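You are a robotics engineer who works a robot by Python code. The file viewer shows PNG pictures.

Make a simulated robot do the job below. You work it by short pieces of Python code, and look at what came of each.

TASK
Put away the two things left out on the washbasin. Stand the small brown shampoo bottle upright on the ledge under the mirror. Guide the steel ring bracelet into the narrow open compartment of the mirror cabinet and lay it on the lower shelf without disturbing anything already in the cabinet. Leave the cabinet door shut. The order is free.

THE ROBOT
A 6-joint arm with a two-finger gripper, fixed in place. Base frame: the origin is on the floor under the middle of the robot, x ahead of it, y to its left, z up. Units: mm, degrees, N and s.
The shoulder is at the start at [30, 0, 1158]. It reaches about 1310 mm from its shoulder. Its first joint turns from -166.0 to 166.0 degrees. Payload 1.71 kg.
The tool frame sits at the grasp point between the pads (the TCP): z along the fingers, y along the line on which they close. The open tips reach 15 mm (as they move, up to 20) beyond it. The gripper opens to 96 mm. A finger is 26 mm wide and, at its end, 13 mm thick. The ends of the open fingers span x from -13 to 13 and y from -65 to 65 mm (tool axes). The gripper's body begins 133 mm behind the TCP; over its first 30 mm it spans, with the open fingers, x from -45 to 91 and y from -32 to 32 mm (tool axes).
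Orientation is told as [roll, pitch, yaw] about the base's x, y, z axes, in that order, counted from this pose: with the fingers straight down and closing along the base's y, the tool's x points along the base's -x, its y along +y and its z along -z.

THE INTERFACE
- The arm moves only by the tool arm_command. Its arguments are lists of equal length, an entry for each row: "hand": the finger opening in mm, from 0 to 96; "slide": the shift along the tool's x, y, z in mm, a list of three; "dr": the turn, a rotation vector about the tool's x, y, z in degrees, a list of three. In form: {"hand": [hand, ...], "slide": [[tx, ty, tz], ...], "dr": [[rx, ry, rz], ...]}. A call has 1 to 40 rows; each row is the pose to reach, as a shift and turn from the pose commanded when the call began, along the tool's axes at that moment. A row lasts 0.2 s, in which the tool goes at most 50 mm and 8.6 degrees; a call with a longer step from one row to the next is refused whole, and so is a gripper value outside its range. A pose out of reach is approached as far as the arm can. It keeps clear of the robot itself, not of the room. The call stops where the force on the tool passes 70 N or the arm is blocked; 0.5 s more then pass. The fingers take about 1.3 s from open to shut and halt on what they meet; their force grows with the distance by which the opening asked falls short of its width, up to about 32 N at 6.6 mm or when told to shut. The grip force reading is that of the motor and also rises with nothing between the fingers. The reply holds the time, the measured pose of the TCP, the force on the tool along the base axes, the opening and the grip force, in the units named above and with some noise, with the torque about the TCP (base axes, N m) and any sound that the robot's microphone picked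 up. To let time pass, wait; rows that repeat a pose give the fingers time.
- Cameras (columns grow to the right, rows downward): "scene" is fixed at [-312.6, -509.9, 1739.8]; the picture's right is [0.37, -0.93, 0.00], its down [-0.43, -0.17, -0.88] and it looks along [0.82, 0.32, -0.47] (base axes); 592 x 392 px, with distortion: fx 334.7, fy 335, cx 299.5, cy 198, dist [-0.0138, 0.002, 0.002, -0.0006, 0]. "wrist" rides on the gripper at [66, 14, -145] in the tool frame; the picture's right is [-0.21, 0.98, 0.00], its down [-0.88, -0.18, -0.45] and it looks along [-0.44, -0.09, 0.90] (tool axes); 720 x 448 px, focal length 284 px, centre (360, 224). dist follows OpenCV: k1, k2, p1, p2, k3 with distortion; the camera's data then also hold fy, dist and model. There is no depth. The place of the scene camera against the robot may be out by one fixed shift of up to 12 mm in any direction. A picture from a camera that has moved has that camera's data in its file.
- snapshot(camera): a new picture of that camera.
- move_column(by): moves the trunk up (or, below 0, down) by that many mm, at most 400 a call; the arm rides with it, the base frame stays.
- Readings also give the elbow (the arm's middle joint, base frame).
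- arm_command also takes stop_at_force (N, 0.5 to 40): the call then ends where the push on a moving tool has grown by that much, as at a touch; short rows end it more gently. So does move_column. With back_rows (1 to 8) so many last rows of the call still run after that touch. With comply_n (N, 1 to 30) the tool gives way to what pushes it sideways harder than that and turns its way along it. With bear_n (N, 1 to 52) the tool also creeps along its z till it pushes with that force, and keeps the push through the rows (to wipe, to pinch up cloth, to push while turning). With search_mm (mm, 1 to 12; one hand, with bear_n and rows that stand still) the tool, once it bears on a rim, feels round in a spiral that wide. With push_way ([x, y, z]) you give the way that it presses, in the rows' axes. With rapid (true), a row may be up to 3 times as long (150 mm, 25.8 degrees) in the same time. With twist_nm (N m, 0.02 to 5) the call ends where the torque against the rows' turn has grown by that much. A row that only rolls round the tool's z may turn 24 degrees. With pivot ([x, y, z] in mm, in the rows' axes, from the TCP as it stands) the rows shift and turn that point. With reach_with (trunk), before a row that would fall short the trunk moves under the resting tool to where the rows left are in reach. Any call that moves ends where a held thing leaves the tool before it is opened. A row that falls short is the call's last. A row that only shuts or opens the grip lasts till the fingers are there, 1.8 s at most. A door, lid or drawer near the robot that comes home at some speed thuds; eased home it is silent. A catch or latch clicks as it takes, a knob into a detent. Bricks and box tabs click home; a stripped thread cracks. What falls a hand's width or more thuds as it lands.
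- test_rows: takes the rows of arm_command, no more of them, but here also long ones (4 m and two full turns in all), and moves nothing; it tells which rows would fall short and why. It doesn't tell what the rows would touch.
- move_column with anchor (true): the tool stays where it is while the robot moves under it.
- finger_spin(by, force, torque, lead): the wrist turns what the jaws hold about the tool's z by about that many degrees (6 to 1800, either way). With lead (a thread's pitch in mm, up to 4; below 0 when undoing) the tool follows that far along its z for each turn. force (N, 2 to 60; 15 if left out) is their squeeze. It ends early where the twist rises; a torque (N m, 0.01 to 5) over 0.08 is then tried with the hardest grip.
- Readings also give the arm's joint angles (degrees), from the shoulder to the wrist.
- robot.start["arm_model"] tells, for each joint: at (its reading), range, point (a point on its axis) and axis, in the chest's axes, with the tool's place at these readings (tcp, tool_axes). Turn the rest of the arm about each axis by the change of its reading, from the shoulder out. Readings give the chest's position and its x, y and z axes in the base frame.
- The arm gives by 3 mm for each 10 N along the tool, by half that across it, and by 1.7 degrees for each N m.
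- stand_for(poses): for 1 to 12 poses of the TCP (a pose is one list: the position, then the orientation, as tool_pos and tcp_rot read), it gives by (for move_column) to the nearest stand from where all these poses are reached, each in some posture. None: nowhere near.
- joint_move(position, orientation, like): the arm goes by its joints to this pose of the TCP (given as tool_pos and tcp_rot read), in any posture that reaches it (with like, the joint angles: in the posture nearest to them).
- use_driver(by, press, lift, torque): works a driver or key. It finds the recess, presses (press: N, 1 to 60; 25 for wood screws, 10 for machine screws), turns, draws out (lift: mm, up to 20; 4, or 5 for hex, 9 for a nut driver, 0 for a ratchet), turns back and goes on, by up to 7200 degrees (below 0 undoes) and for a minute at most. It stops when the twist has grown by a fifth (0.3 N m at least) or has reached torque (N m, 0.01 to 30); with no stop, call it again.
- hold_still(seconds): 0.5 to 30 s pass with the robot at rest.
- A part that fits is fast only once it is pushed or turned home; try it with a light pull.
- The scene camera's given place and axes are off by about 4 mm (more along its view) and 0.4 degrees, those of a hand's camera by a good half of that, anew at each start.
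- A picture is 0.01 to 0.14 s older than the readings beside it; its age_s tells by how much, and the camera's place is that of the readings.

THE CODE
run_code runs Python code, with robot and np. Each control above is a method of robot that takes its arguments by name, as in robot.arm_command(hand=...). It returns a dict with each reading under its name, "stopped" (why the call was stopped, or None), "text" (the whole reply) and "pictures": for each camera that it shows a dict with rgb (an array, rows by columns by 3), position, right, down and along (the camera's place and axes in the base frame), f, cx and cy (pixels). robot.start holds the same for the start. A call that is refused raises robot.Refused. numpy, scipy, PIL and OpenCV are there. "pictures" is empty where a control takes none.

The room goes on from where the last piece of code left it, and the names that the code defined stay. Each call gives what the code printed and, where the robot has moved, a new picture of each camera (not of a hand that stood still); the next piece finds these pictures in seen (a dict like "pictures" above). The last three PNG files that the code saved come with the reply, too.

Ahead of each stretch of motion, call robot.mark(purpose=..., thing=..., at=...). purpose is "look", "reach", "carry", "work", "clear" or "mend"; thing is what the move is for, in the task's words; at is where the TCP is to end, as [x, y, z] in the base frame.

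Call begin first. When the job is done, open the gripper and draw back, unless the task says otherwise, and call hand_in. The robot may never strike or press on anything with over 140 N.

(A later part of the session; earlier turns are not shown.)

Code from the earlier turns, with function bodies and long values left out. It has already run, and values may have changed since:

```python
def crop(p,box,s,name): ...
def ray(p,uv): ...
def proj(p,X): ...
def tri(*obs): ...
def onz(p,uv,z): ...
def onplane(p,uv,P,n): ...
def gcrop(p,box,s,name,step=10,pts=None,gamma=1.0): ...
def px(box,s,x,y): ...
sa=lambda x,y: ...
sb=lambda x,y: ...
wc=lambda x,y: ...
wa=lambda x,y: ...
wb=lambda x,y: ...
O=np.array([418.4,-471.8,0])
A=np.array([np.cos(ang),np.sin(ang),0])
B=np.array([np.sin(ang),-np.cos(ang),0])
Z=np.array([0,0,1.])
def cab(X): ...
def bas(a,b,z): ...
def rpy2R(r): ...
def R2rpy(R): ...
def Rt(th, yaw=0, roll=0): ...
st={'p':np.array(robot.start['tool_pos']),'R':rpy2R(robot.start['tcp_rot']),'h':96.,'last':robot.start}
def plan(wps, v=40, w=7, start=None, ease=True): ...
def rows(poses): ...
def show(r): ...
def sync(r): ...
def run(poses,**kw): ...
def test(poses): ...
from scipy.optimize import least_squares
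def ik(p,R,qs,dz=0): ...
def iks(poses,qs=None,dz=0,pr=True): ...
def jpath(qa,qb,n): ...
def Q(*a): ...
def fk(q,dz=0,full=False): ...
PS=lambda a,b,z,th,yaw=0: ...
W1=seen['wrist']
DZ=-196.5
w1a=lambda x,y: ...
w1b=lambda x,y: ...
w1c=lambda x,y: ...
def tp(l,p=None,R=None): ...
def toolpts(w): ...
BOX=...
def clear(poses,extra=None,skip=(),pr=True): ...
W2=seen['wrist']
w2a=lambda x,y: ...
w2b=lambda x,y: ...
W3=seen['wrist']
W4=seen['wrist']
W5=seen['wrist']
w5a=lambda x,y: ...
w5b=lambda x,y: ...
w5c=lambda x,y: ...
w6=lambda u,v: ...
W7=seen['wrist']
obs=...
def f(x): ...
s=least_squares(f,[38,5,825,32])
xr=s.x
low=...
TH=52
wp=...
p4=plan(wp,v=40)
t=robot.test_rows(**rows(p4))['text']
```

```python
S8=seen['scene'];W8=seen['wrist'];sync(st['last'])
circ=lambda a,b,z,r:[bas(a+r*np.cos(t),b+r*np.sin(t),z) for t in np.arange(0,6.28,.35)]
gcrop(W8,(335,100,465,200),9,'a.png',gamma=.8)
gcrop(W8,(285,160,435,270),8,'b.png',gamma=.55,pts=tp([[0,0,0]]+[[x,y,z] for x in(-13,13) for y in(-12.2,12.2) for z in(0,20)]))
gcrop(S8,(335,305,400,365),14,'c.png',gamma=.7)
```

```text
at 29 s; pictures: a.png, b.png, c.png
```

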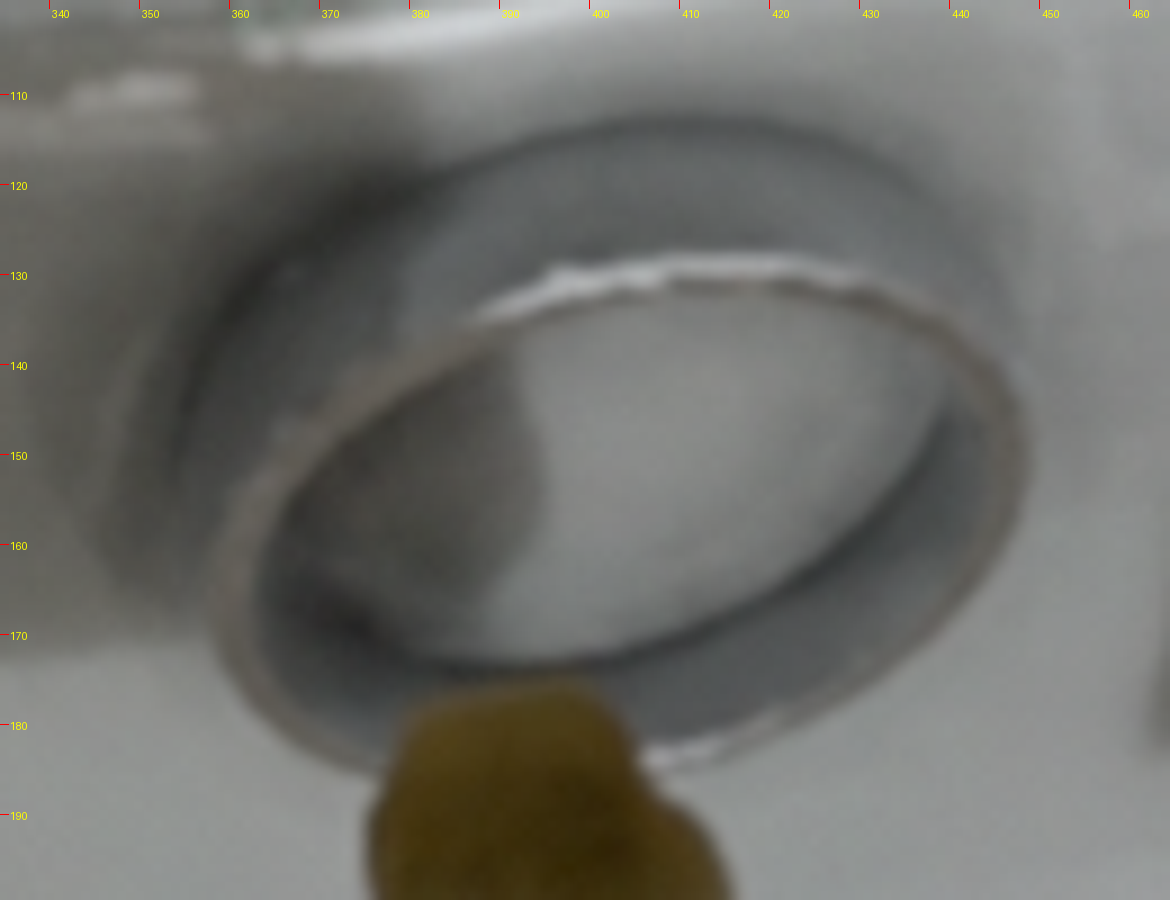

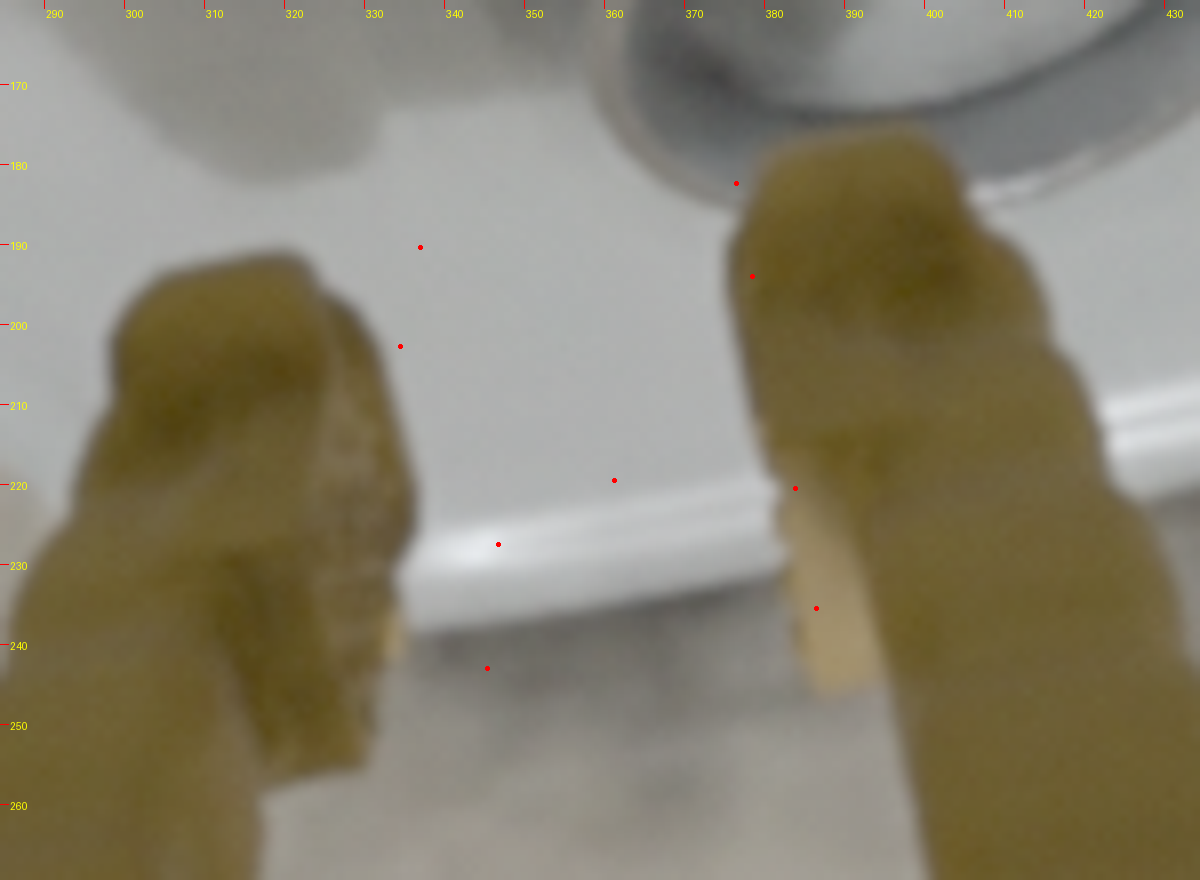

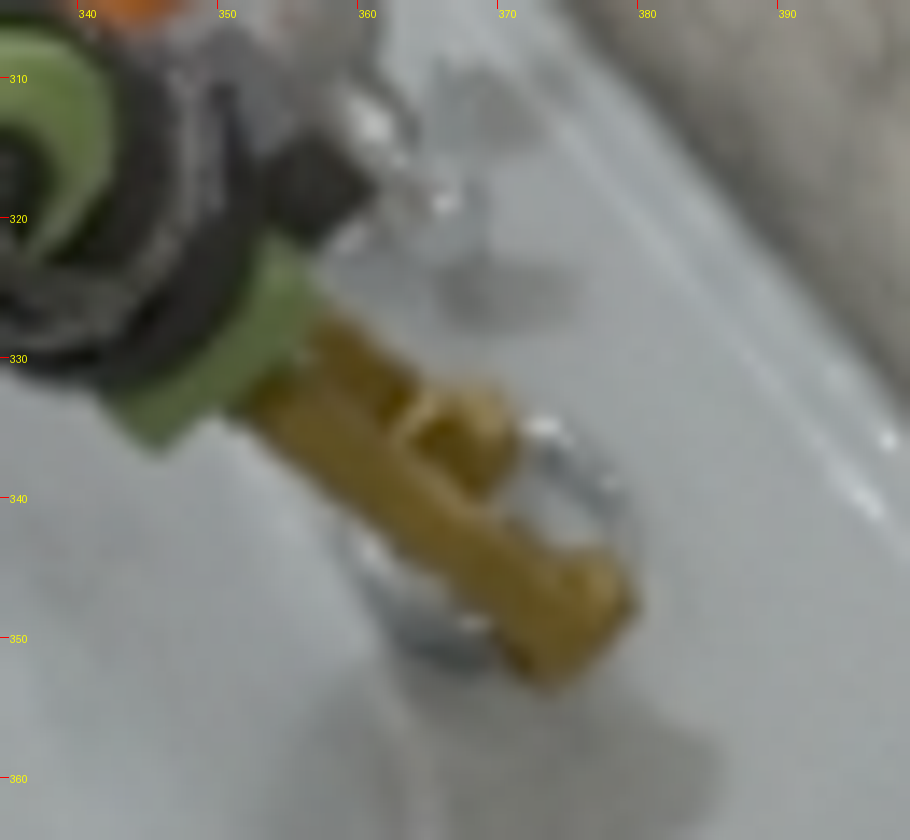

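```python
w8=lambda x,y:(W8,px((335,100),9,x,y))
top8=[w8(*q) for q in [(232,600),(262,490),(360,400),(490,320),(620,280),(760,272),(900,305),(985,380),(1010,470),(975,580),(870,680),(720,750),(340,755),(262,695)]]
ab=lambda X:np.array([(X-O)@A,(X-O)@B])
ob=obs[:17]+top8
s=least_squares(lambda x:[np.linalg.norm(ab(onz(p,uv,x[2]))-x[:2])-x[3] for p,uv in ob],[38,5,825,32]);print(s.x.round(1),np.round(s.fun,1));xr=s.x
s2=least_squares(lambda x:[np.linalg.norm(ab(onz(p,uv,xr[2]))-x[:2])-x[2] for p,uv in top8],[38,5,32]);print(s2.x.round(1),np.round(s2.fun,1));xr8=s2.x
outb=[w8(*q) for q in [(180,430),(250,280),(430,180),(690,115),(880,155)]];inb=[w8(*q) for q in [(400,660),(560,668),(760,610),(900,490)]]
for zz in (810,812,814,816): print(zz,[round(float(np.linalg.norm(ab(onz(p,uv,zz))-xr8[:2])),1) for p,uv in outb],[round(float(np.linalg.norm(ab(onz(p,uv,zz))-xr8[:2])),1) for p,uv in inb])
print([round(float(np.linalg.norm(ab(onz(*w8(*q),xr[2]))-xr8[:2])),1) for q in [(208,600),(255,590),(988,470),(1032,460)]])
```

```text
[ 40.2   7.2 824.   30.4] [-0.5 -0.7 -0.5 -0.7 -0.8 -0.7 -0.5  0.  -0.6  0.1  0.9  0.5  0.4  0.4
  0.6  0.6  0.8 -0.1  0.5 -0.2  0.4  0.5  0.2 -0.1 -0.6 -0.5  0.3  0.5
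 -0.2  0.1  0. ]
[40.   7.2 30.4] [-0.3  0.4 -0.3  0.3  0.4  0.1 -0.1 -0.5 -0.4  0.4  0.5 -0.1 -0.  -0.2]
810 [32.7, 33.2, 30.8, 31.1, 31.4] [31.7, 32.6, 33.1, 31.0]
812 [33.3, 34.7, 32.7, 32.9, 32.5] [29.4, 29.8, 30.3, 29.1]
814 [34.0, 36.2, 34.7, 34.8, 33.8] [27.2, 26.9, 27.6, 27.3]
816 [34.8, 37.8, 36.6, 36.6, 35.1] [25.2, 24.1, 24.9, 25.7]
[32.0, 28.4, 28.3, 31.6]
at 29 s; pictures: none, as the robot has not moved
```

```python
Rr=Rt(TH,-4)
p=plan([(bas(12.3,0,853),Rr,22),(bas(12.3,1.5,842),Rr,22)],v=14)
r=run(p)
sync(r);P=bas(12.3,1.5,0)
p=[(P+Z*z,Rr,22) for z in (840,838.5,837,835.5,834,832.5,831,829.5)]
r=run(p,stop_at_force=2.0)
```

```text
t 29.9 stopped None cab [ 12.9   2.2 840.5] th 52.1 yaw -3.9 ytilt 0.2 F(a,b,z) [ 0.6 -0.5 -0.3] M [0.0, -0.03, 0.03] w 22.1 gf 0.0 q [51.3, 13.8, 0.0, 150.4, 3.3, 51.6, -4.0]
t 32.0 stopped None cab [1.120e+01 7.000e-01 8.306e+02] th 52.1 yaw -3.9 ytilt 0.2 F(a,b,z) [0.3 0.4 0.2] M [0.01, 0.0, -0.03] w 22.1 gf 0.1 q [51.5, 15.2, 0.0, 152.2, 3.5, 51.7, -4.2]
at 32 s; pictures: scene, wrist
```

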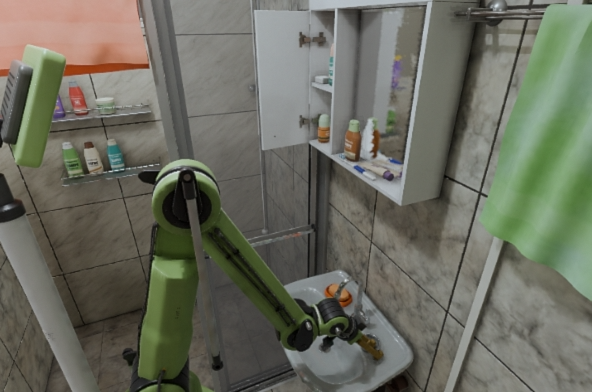

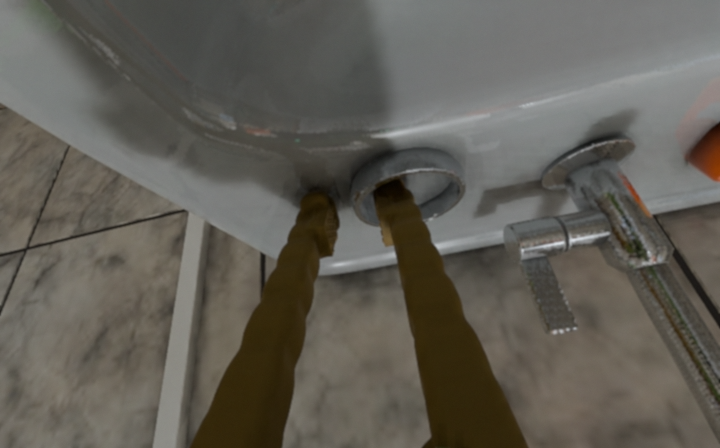

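```python
S9=seen['scene'];W9=seen['wrist']
gcrop(W9,(280,135,480,265),6,'a.png',gamma=.6)
gcrop(W9,(280,135,480,265),6,'b.png',gamma=.6,pts=circ(40,7.2,824,30.4)+circ(40,7.2,812.5,32))
gcrop(S9,(335,310,400,370),14,'c.png',gamma=.7)
```

```text
at 32 s; pictures: a.png, b.png, c.png
```

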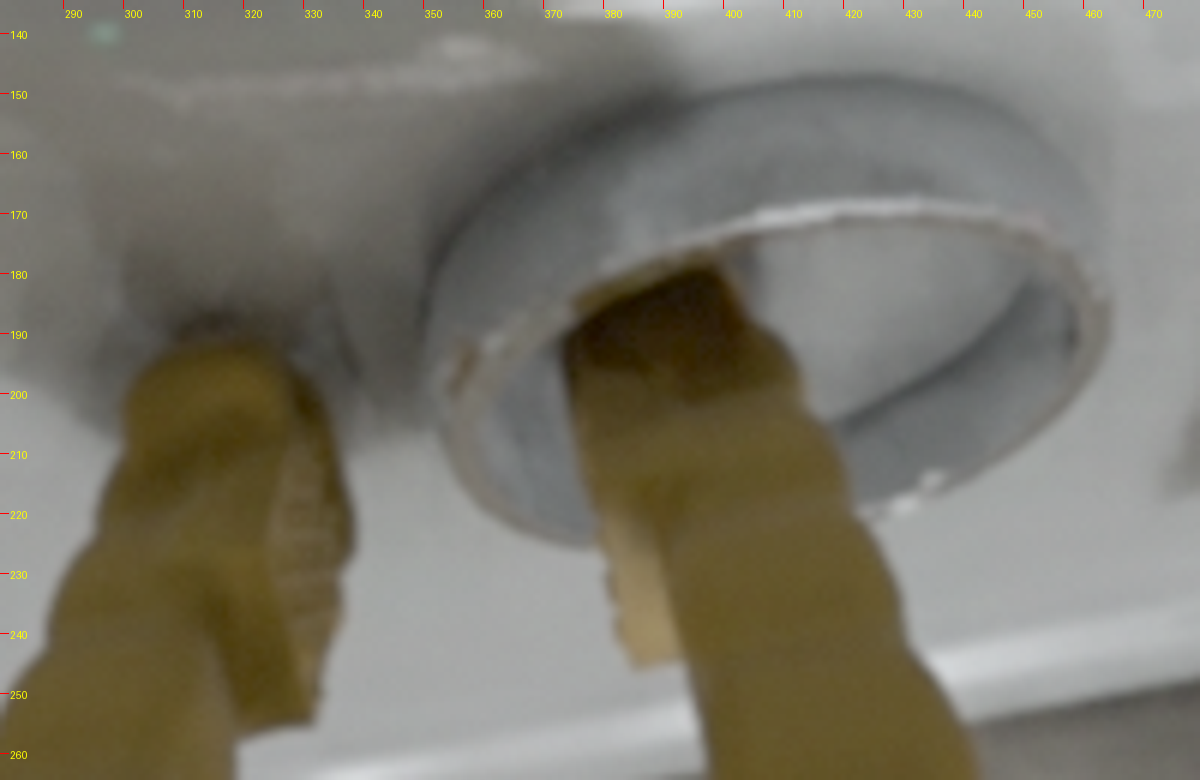

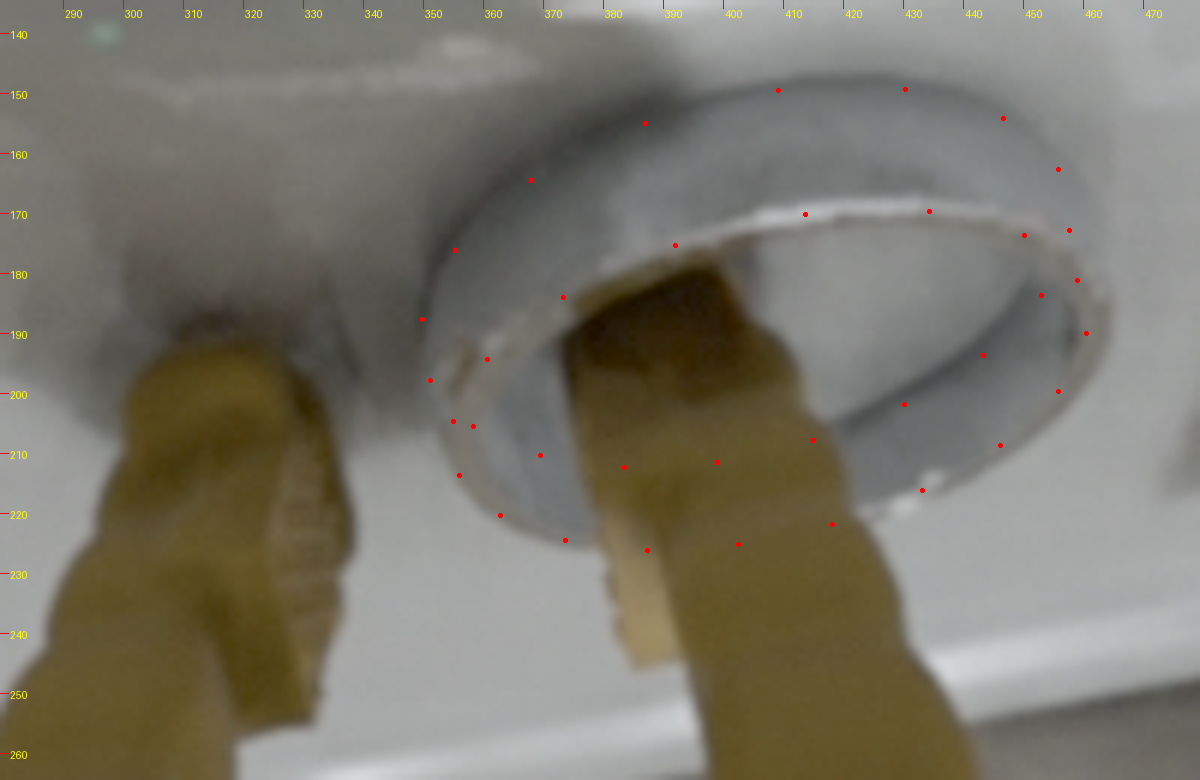

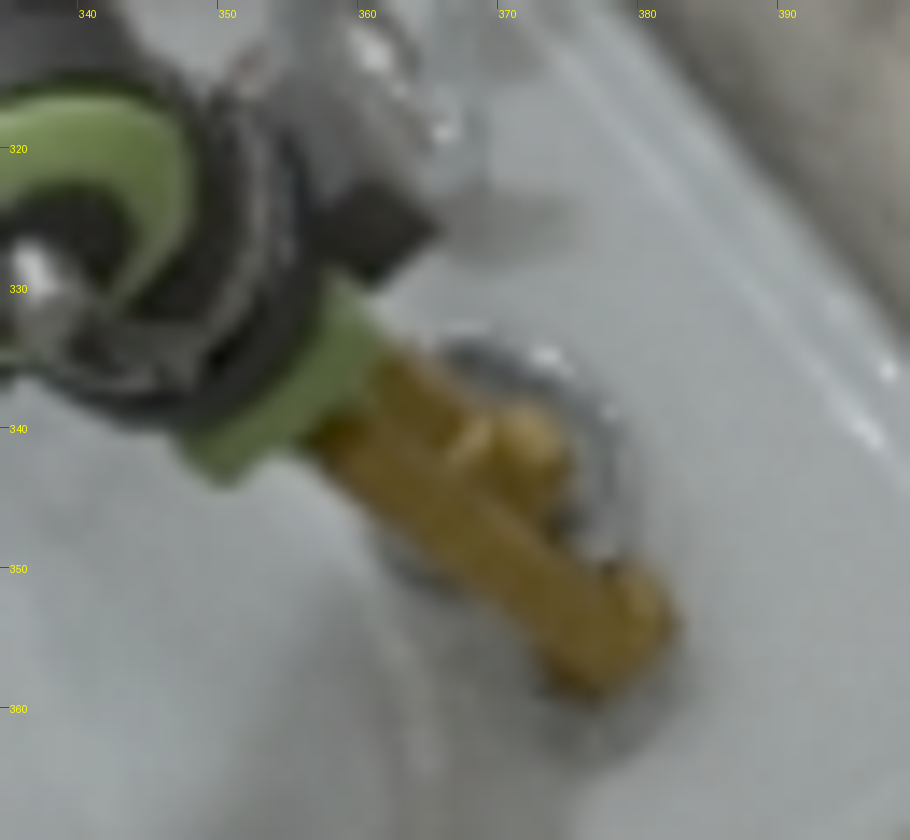

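```python
sync(st['last']);P=bas(12,1.5,0)
p=[(P+Z*z,Rr,22) for z in (829.5,828.5,827.5,826.5,825.5)]
r=run(p,stop_at_force=2.0)
sync(r);P=st['p']+Z*(1.2 if r['stopped'] else 0)
r=run([(P,Rr,22),(P,Rr,0)] if r['stopped'] else [(P,Rr,0)])
```

```text
t 32.9 stopped stopped in row 2: the force on the tool changed by as much as was asked; the commanded pose now lies on the row's line, as far along as the tool got cab [ 11.7   1.4 829.9] th 51.9 yaw -3.9 ytilt 0.1 F(a,b,z) [-0.6 -0.3 -0.2] M [0.0, 0.0, 0.0] w 22.1 gf 0.0 q [51.1, 15.3, 0.0, 152.4, 2.8, 51.4, -3.3]
t 33.9 stopped None cab [ 14.5   3.2 831.5] th 52.1 yaw -4.1 ytilt -0.2 F(a,b,z) [-0.3 -0.   0.1] M [-0.04, 0.03, -0.04] w 6.1 gf 30.9 q [50.8, 15.4, 0.0, 152.1, 2.1, 51.5, -2.8]
at 34 s; pictures: scene, wrist
```

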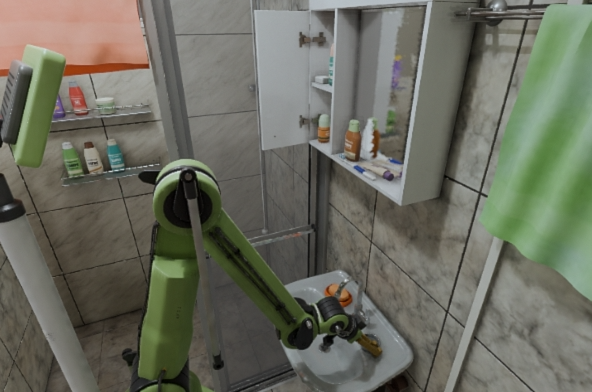

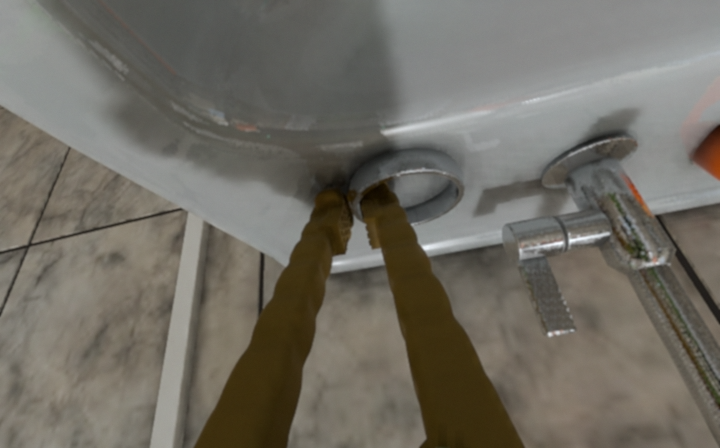

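```python
S10=seen['scene'];W10=seen['wrist']
robot.mark(purpose='carry',thing='steel ring bracelet',at=bas(372,45,1384).round(0).tolist())
P=st['p'].copy()
p=[(P+Z*d,Rr,0) for d in (3,9,18,28,36,40)]
r=run(p)
```

```text
t 35.6 stopped None cab [ 13.8   2.  870.9] th 52.1 yaw -4.1 ytilt -0.2 F(a,b,z) [ 0.6 -0.3 -0.4] M [-0.03, 0.03, -0.01] w 6.1 gf 31.0 q [50.9, 9.5, 0.0, 145.1, 2.2, 51.5, -2.9]
at 36 s; pictures: scene, wrist
```

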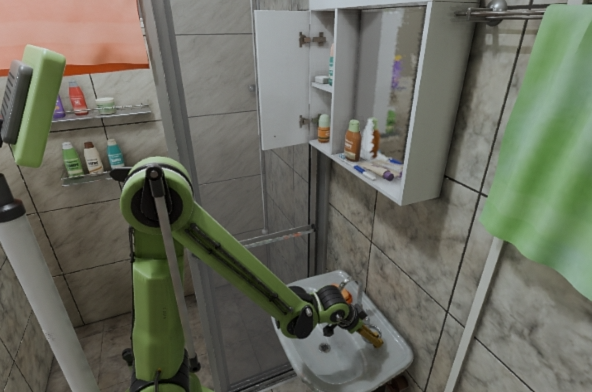

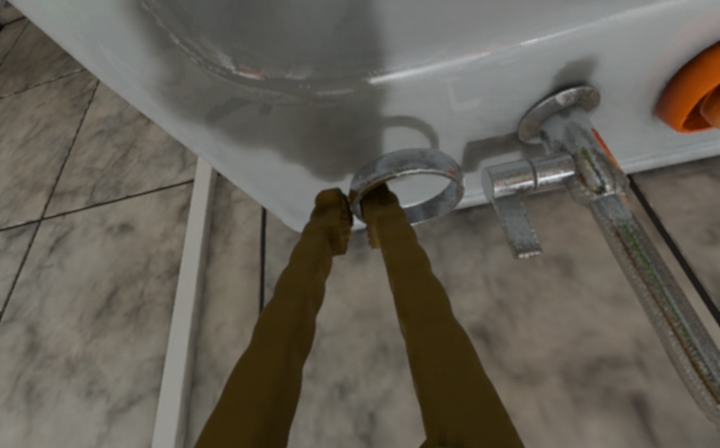

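```python
S11=seen['scene'];W11=seen['wrist'];sync(st['last'])
rp=np.array(circ(42.3,7.2,824,32)+circ(42.3,7.2,812,32));RP=(rp-bas(13,2,831))@Rt(52,-4)
YW=-7
wp=[(bas(16,-2,1000),Rt(52,-5),0),(bas(110,2,1140),Rt(52,-9),0),(bas(232,-52,1275),Rt(52,-9),0),(bas(335,-66,1365),Rt(52,-8),0),(bas(371,-48,1402),Rt(52,YW),0)]
p5=plan(wp,v=36);_=clear([(a,b,6) for a,b,c in p5],RP)
p6=plan([(bas(371,20,1396),Rt(52,YW),0),(bas(371,46,1390),Rt(52,YW),0),(bas(371,46,1383),Rt(52,YW),0)],v=15,start=p5[-1]);_=clear([(a,b,6) for a,b,c in p6],RP)
t=robot.test_rows(**rows(p5+p6))['text'];print(len(p5),len(p6),t)
if t.startswith('every'): r=run(p5)
```

```text
{'bottom': (17.1, 20, [-15.0, 37.0, 36.0]), 'divider': (27.6, 18, [-23.0, 26.0, 27.0]), 'door': (38.0, 21, [4.0, 62.0, -252.0]), 'tap': (41.8, 6, [11.0, 62.0, 16.0]), 'knob': (14.0, 1, [4.0, 62.0, 6.0]), 'deo': (45.7, 21, [-19.0, 47.0, 24.0]), 'brush': (52.4, 17, [-21.0, 15.0, 25.0])}
{'bottom': (0.0, 9, [13.0, 3.0, 15.0]), 'mirror': (20.9, 9, [-13.0, -20.0, 15.0]), 'divider': (3.2, 8, [-45.0, -34.0, -133.0]), 'lside': (58.1, 9, [4.0, 62.0, 6.0]), 'shelf': (16.8, 7, [-45.0, 34.0, -148.0]), 'door': (30.3, 9, [4.0, 62.0, -252.0]), 'wall': (32.5, 9, [-23.0, 37.0, 27.0]), 'back': (21.5, 9, [-23.0, 37.0, 27.0]), 'deo': (11.1, 9, [4.0, 62.0, 6.0]), 'brush': (51.8, 4, [-13.0, -20.0, 15.0]), 'bottle': (40.8, 9, [-13.0, -20.0, 15.0])}
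21 9 every row is in reach
t 40.1 stopped None cab [ 371.5  -48.7 1402.8] th 51.9 yaw -7.2 ytilt 0.1 F(a,b,z) [-0.4  0.3  0.4] M [0.02, 0.01, 0.02] w 6.1 gf 30.7 q [5.9, -4.5, 0.0, 70.9, -29.4, 63.8, 53.1]
at 40 s; pictures: scene, wrist
```

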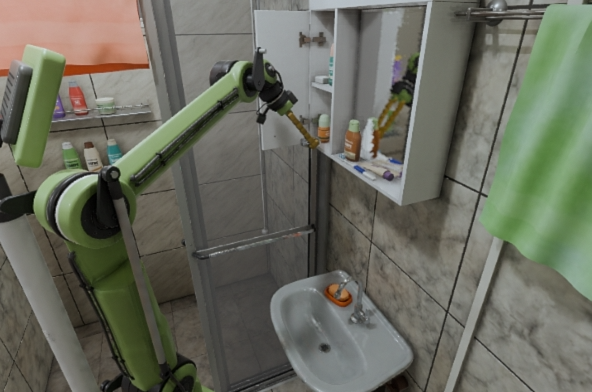

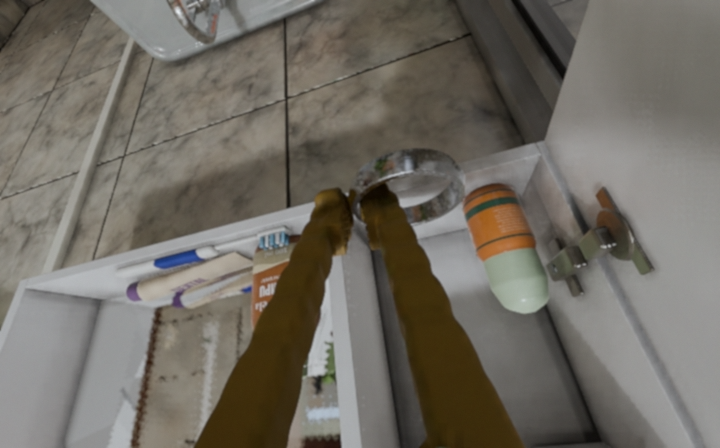

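```python
S12=seen['scene'];W12=seen['wrist'];sync(st['last'])
pp=circ(463,43,1365,20)+[bas(a,0,1365) for a in (329,343,400,440,490)]+[bas(a,0,z) for a in(329,343,490) for z in (1400,1440,1480)]+[bas(a,106,1365) for a in(400,430,460)]
gcrop(W12,(310,120,610,340),4,'a.png',gamma=.7,pts=pp)
gcrop(W12,(310,120,610,340),4,'b.png',gamma=.7)
gcrop(S12,(240,40,370,175),8,'c.png',gamma=.7)
```

```text
at 40 s; pictures: a.png, b.png, c.png
```

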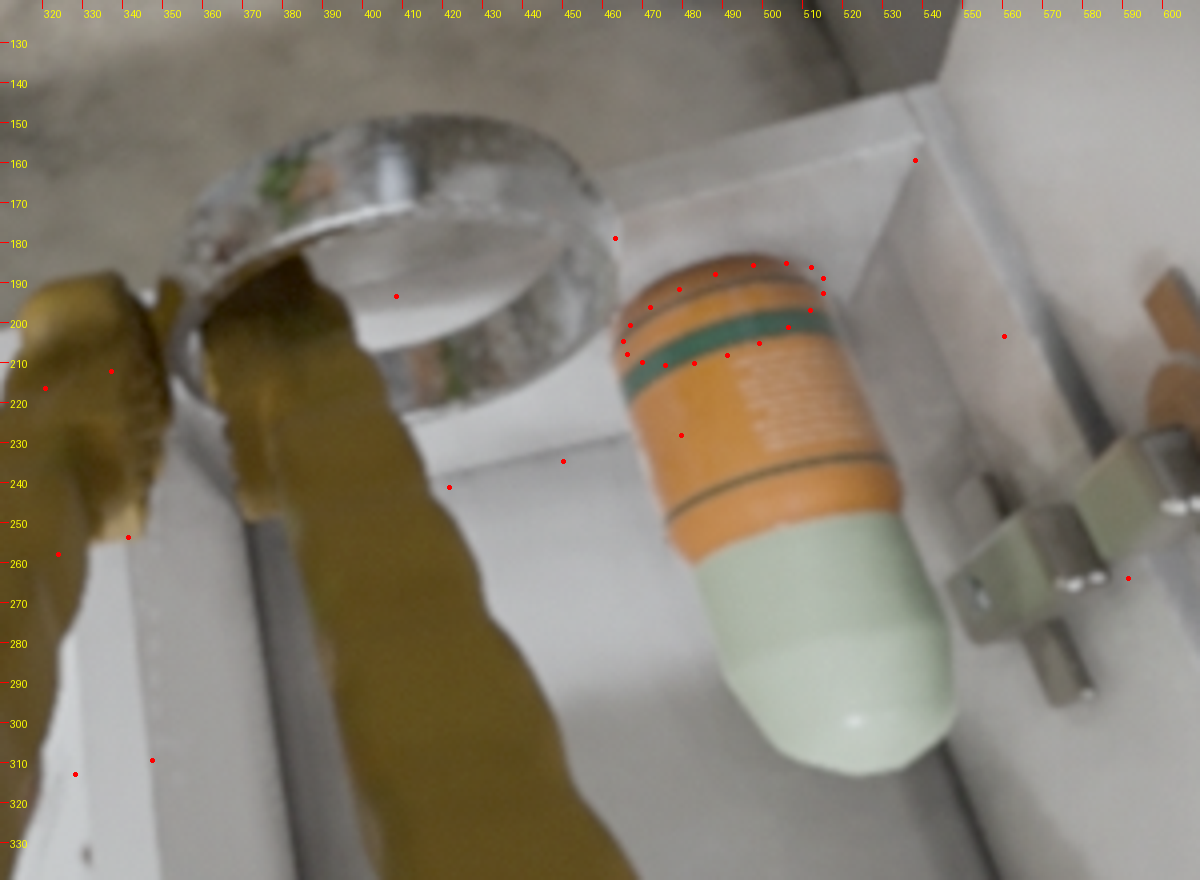

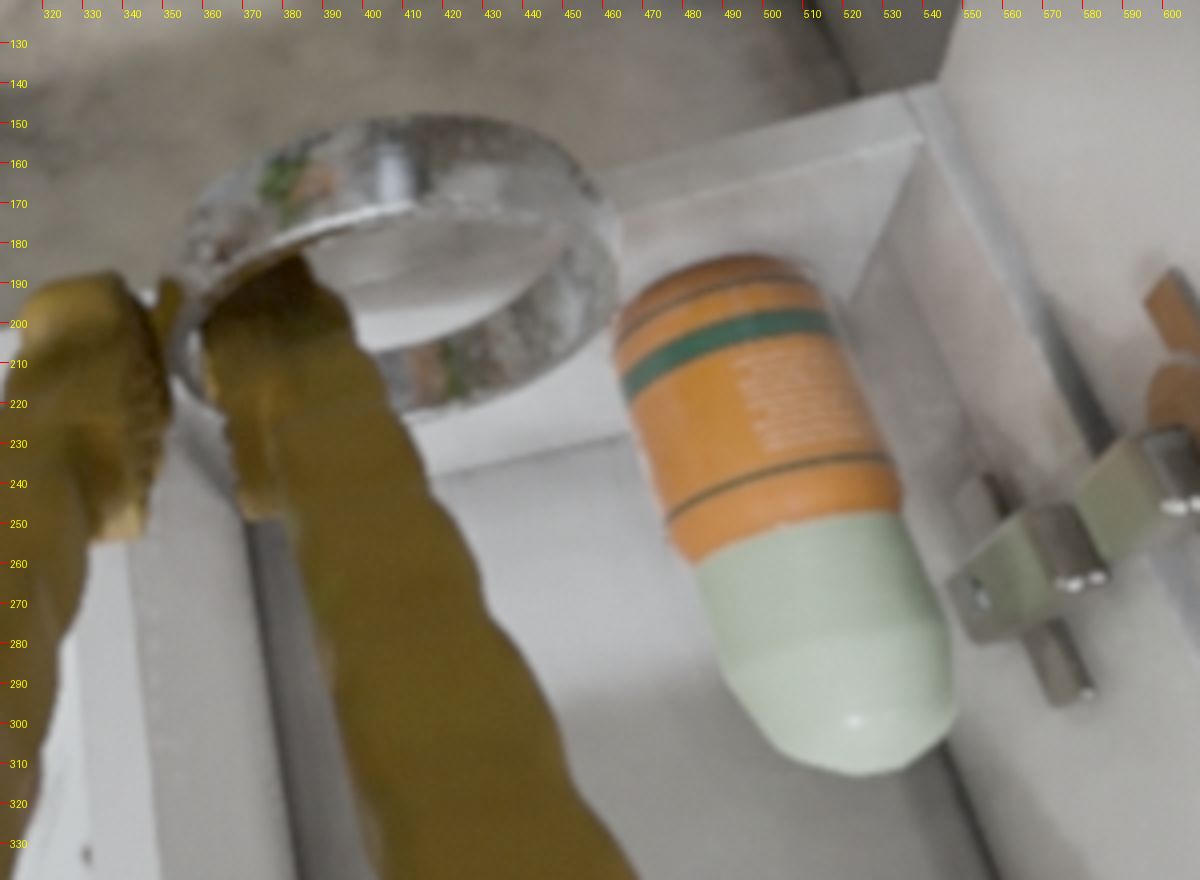

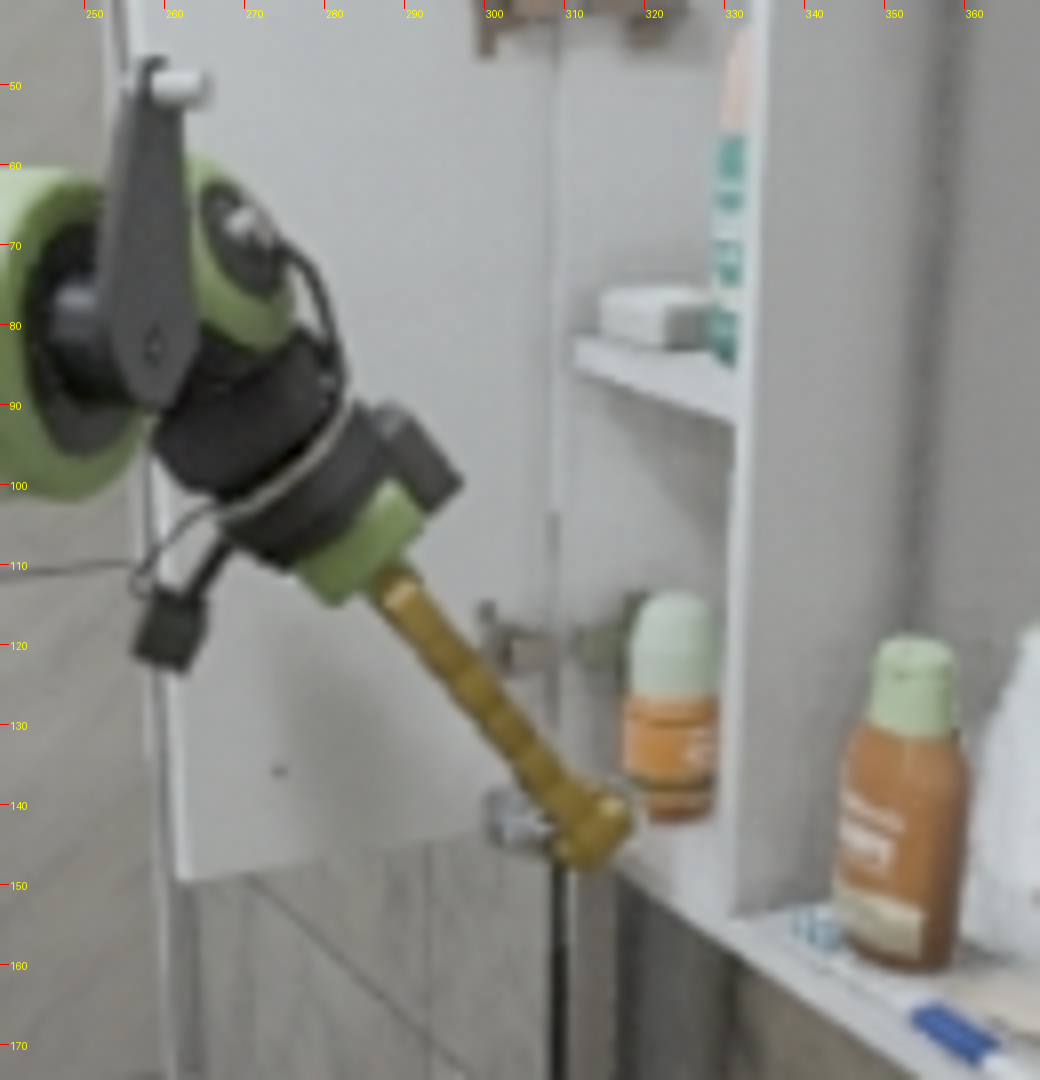

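```python
def totool(X): return ((X-st['p'])@st['R']).round(1)
for xx in (13,5):
  print(xx,[totool(onplane(W12,uv,st['p']+st['R'][:,0]*xx,st['R'][:,0])).tolist() for uv in [(314,197),(311,212),(305,224),(297,243),(288,266),(273,295),(258,325),(229,385),(200,440)]])
  print('  inner',[totool(onplane(W12,uv,st['p']+st['R'][:,0]*xx,st['R'][:,0])).tolist() for uv in [(352,220),(361,205),(388,186),(398,200),(405,218),(417,243),(430,275),(452,315)]])
# deodorant: tangent rays in plan view from three pictures
L=[]
for p,uvs in [(W12,[(470,228),(530,232)]),(W5,[(546,105),(604,80)]),(W7,[(550,130),(606,105)])]:
    for uv,sg in zip(uvs,(1,-1)):
        o,d=ray(p,uv);o=ab(o);d=np.array([d@A,d@B]);d/=np.linalg.norm(d);L.append((o,np.array([d[1],-d[0]])*sg))
s=least_squares(lambda x:[(x[:2]-o)@n-x[2] for o,n in L],[463,43,20]);print(s.x.round(1),np.round(s.fun,1))
```

```text
13 [[13.0, -26.0, 19.4], [13.0, -24.1, -4.0], [13.0, -24.9, -18.2], [13.0, -25.2, -36.6], [13.0, -25.1, -53.9], [13.0, -26.4, -70.0], [13.0, -27.3, -82.7], [13.0, -28.2, -100.8], [13.0, -29.3, -112.0]]
  inner [[13.0, -1.1, -23.9], [13.0, 3.2, -7.9], [13.0, 19.0, 12.6], [13.0, 22.0, -10.8], [13.0, 22.5, -32.1], [13.0, 23.8, -54.0], [13.0, 24.2, -73.3], [13.0, 26.0, -90.1]]
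5 [[5.0, -31.9, 43.0], [5.0, -29.7, 16.2], [5.0, -30.6, 0.0], [5.0, -30.9, -21.1], [5.0, -30.9, -40.9], [5.0, -32.4, -59.4], [5.0, -33.3, -73.9], [5.0, -34.4, -94.6], [5.0, -35.7, -107.4]]
  inner [[5.0, -3.4, -6.5], [5.0, 1.5, 11.8], [5.0, 19.7, 35.3], [5.0, 23.1, 8.5], [5.0, 23.7, -15.9], [5.0, 25.1, -41.0], [5.0, 25.7, -63.1], [5.0, 27.7, -82.4]]
[460.6  42.8  20.1] [-0.5 -0.5  0.4  0.3  0.1  0.2]
at 40 s; pictures: none, as the robot has not moved
```

```python
Rr=Rt(52,-4)
p=plan([(bas(375,-18,1399),Rr,0),(bas(375,12,1395),Rr,0)],v=16)
r=run(p)
W13=robot.snapshot(camera='wrist')['pictures']['wrist']
gcrop(W13,(290,60,610,330),4,'a.png',gamma=.7)
```

```text
t 41.8 stopped None cab [ 376.3   13.3 1394.6] th 51.7 yaw -3.8 ytilt 0.0 F(a,b,z) [ 0.   0.  -0.3] M [-0.04, -0.02, 0.0] w 6.1 gf 30.3 q [10.3, 0.3, 0.0, 72.1, -25.9, 60.1, 45.3]
at 42 s; pictures: scene, wrist, a.png
```

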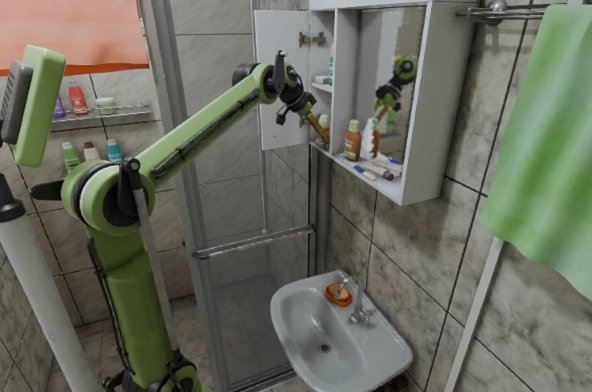

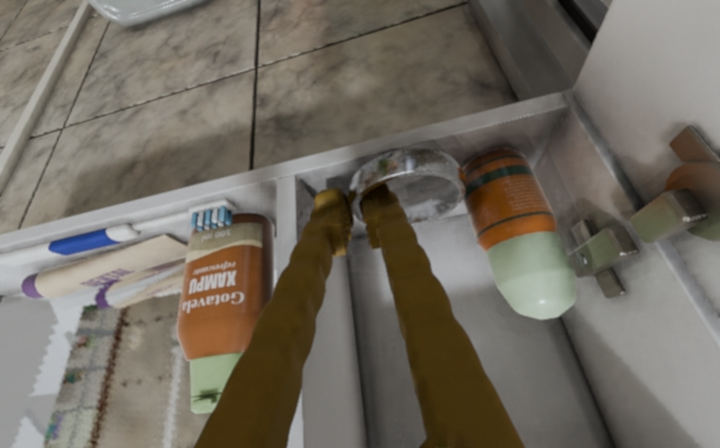

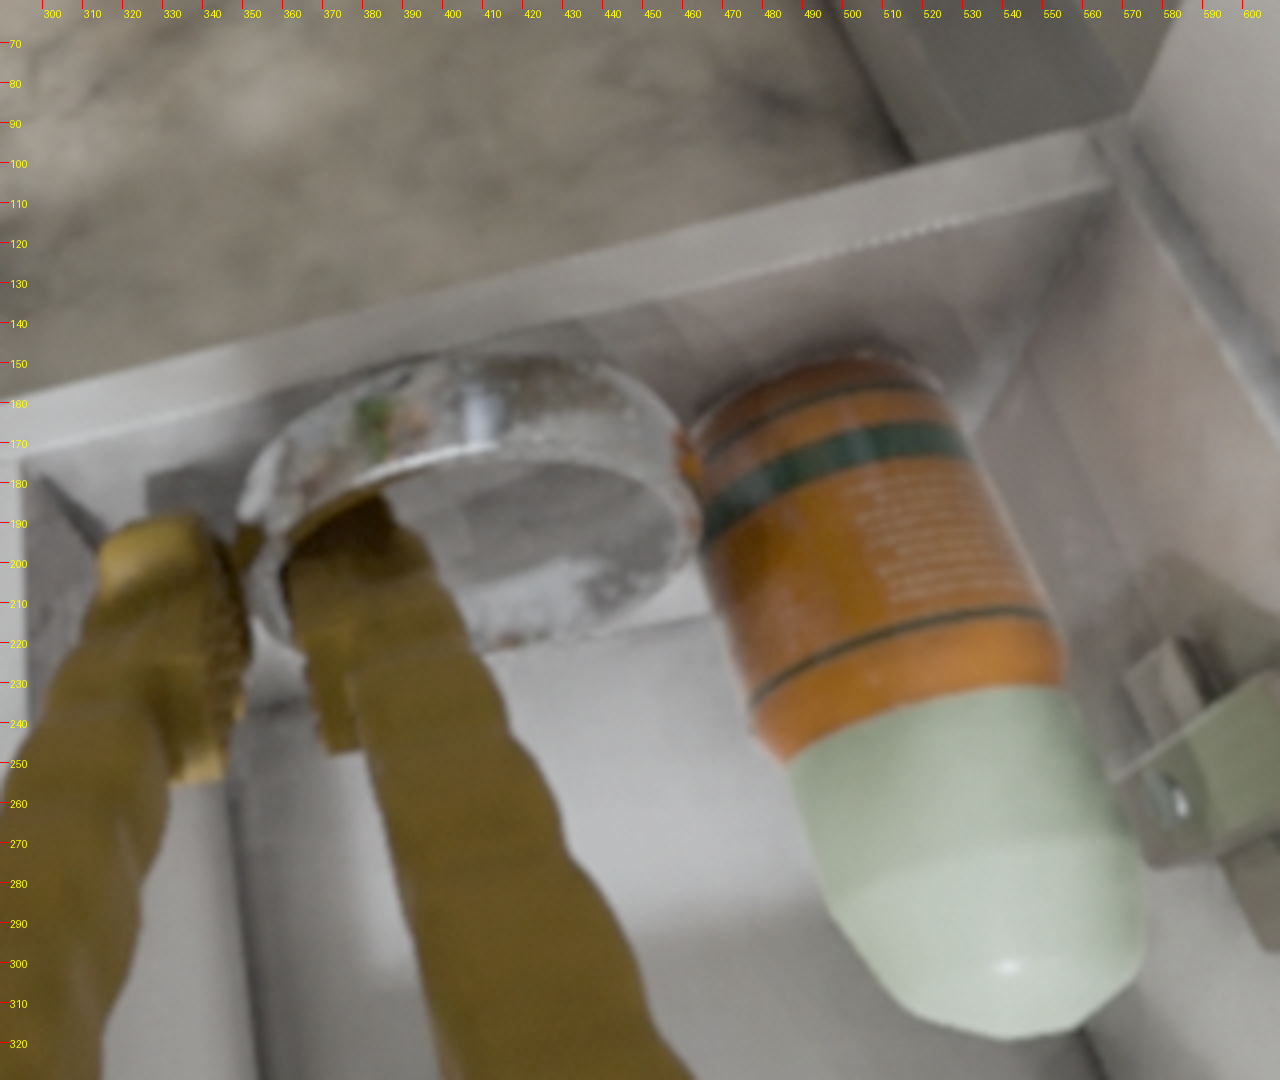

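```python
sync(st['last'])
w13=lambda x,y:(W13,px((290,60),4,x,y))
print('divider',[cab(onplane(*w13(*q),bas(0,0,0),B)) for q in [(20,462),(24,600)]],'floor edge',cab(onz(*w13(100,548),1363.5)),cab(onplane(*w13(250,950),bas(0,106,0),B)))
print('lside',cab(onplane(*w13(1108,183),bas(0,0,0),B)))
print('deo',[cab(onplane(*w13(*q),bas(0,43+e,0),B)) for q,e in [((712,600),6),((750,720),6),((1000,480),-8),((1058,630),-8)]])
rim=[w13(*q) for q in [(270,580),(300,520),(400,465),(520,452),(620,470),(685,520),(672,575),(600,620),(510,645)]]
s=least_squares(lambda x:[np.linalg.norm(ab(onz(p,uv,x[2]))-x[:2])-30.4 for p,uv in rim],[405,18,1388]);print('ring',s.x.round(1),np.round(s.fun,1))
print(cab(tp([13,-25,-10])),cab(tp([0,-25,15])))
```

```text
divider [array([ 342.9,    0. , 1364.2]), array([ 342.8,    0. , 1387.4])] floor edge [ 344.4   27.7 1363.5] [ 343.5  106.  1417. ]
lside [ 490.6    0.  1364.5]
deo [array([ 440.3,   49. , 1387.1]), array([ 439.9,   49. , 1408.3]), array([ 481.1,   35. , 1384.3]), array([ 479.3,   35. , 1409. ])]
ring [ 402.8   20.3 1388. ] [-0.8  1.3  1.5 -1.3 -2.6 -0.   2.7  1.1 -2.9]
[ 352.4   -4.8 1394.4] [ 350.7   20.9 1382.8]
at 42 s; pictures: none, as the robot has not moved
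```

```python
p=plan([(bas(373.7,23,1394),Rr,0),(bas(373.7,44,1392),Rr,0),(bas(374,55,1390),Rr,0)],v=6)
r=run(p,stop_at_force=4)
W14=robot.snapshot(camera='wrist')['pictures']['wrist']
gcrop(W14,(270,30,630,330),3,'a.png',gamma=.6)
```

```text
t 44.2 stopped None cab [ 373.7   55.5 1389.5] th 52.3 yaw -3.8 ytilt 0.1 F(a,b,z) [-0.2 -0.2  0.3] M [0.0, 0.05, -0.02] w 6.1 gf 30.6 q [13.0, 4.2, 0.0, 72.4, -24.0, 59.2, 42.3]
at 44 s; pictures: scene, wrist, a.png
```

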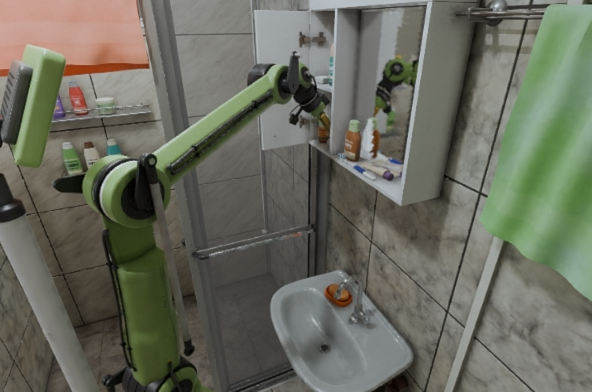

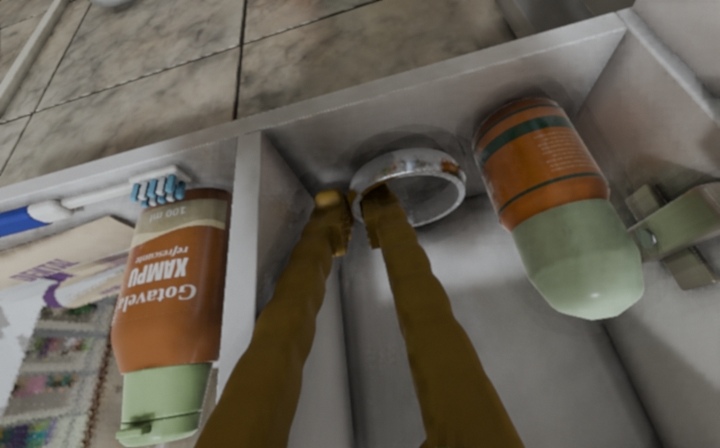

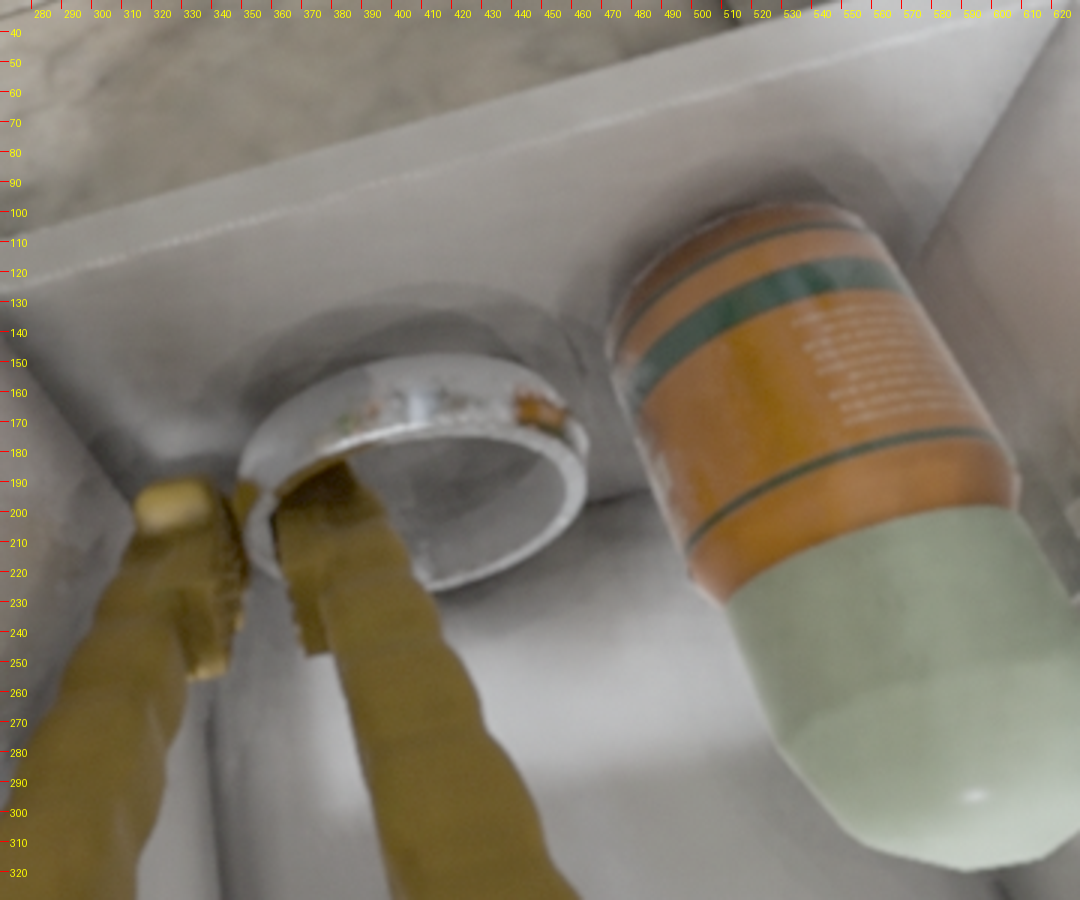

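```python
sync(st['last'])
p=[(bas(373.7+min(1.5,(1389.5-z)*.4),55.5,z),Rr,0) for z in (1387.5,1386,1384.8,1383.6,1382.4,1381.2,1380,1378.8,1377.6)]
r=run(p,stop_at_force=2.5)
```

```text
t 46.2 stopped stopped in row 7: the force on the tool changed by as much as was asked; the commanded pose now lies on the row's line, as far along as the tool got cab [ 374.2   54.3 1382. ] th 51.8 yaw -4.3 ytilt -0.2 F(a,b,z) [ 0.4 -0.4  1.8] M [-0.02, 0.0, -0.04] w 6.1 gf 30.4 q [12.5, 4.0, 0.0, 73.4, -25.0, 59.4, 43.4]
at 46 s; pictures: scene, wrist
```

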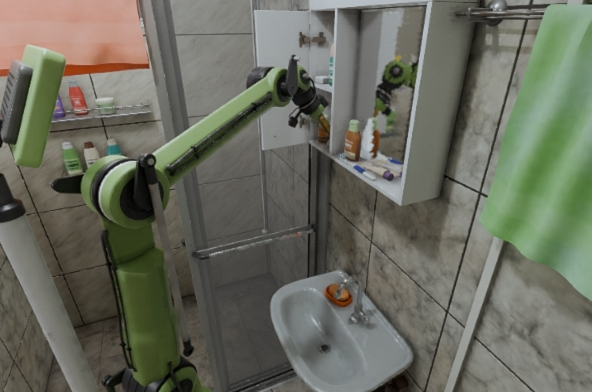

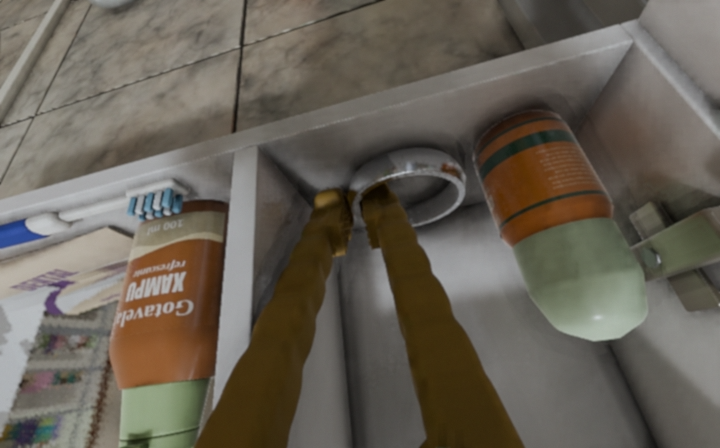

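```python
sync(st['last']);P=st['p'].copy();Rc=st['R'].copy()
robot.mark(purpose='clear',thing='steel ring bracelet',at=bas(381,-45,1432).round(0).tolist())
P1=P+A*0.8+Z*0.5
p=[(P1,Rc,13)]
zt=Rr[:,2]
p+=[(P1-zt*d+A*min(d*.03,1.0),Rr,13) for d in (4,10,18,28)]
p+=plan([(bas(380,5,1418),Rr,13),(bas(382,-45,1432),Rr,13)],v=22,start=p[-1],ease=False)
_=clear(p,skip=('bottom',));r=run(p)
```

```text
{'mirror': (20.1, 1, [-13.0, -24.0, 15.0]), 'divider': (1.6, 2, [-45.0, -34.0, -133.0]), 'shelf': (14.9, 4, [-45.0, 34.0, -148.0]), 'door': (27.9, 8, [4.0, 62.0, -252.0]), 'wall': (41.5, 1, [-13.0, 24.0, 15.0]), 'back': (30.5, 1, [-13.0, 24.0, 15.0]), 'deo': (40.3, 6, [-13.0, 24.0, -15.0]), 'brush': (55.7, 2, [13.0, -24.0, -15.0]), 'bottle': (42.5, 1, [-13.0, -24.0, 5.0])}
t 48.8 stopped None cab [ 382.   -45.8 1431.8] th 52.3 yaw -4.0 ytilt -0.1 F(a,b,z) [ 0.2 -0.1  0.4] M [-0.02, 0.0, 0.01] w 12.8 gf 0.0 q [6.1, -2.9, 0.0, 66.9, -27.7, 62.3, 49.4]
at 49 s; pictures: scene, wrist
```

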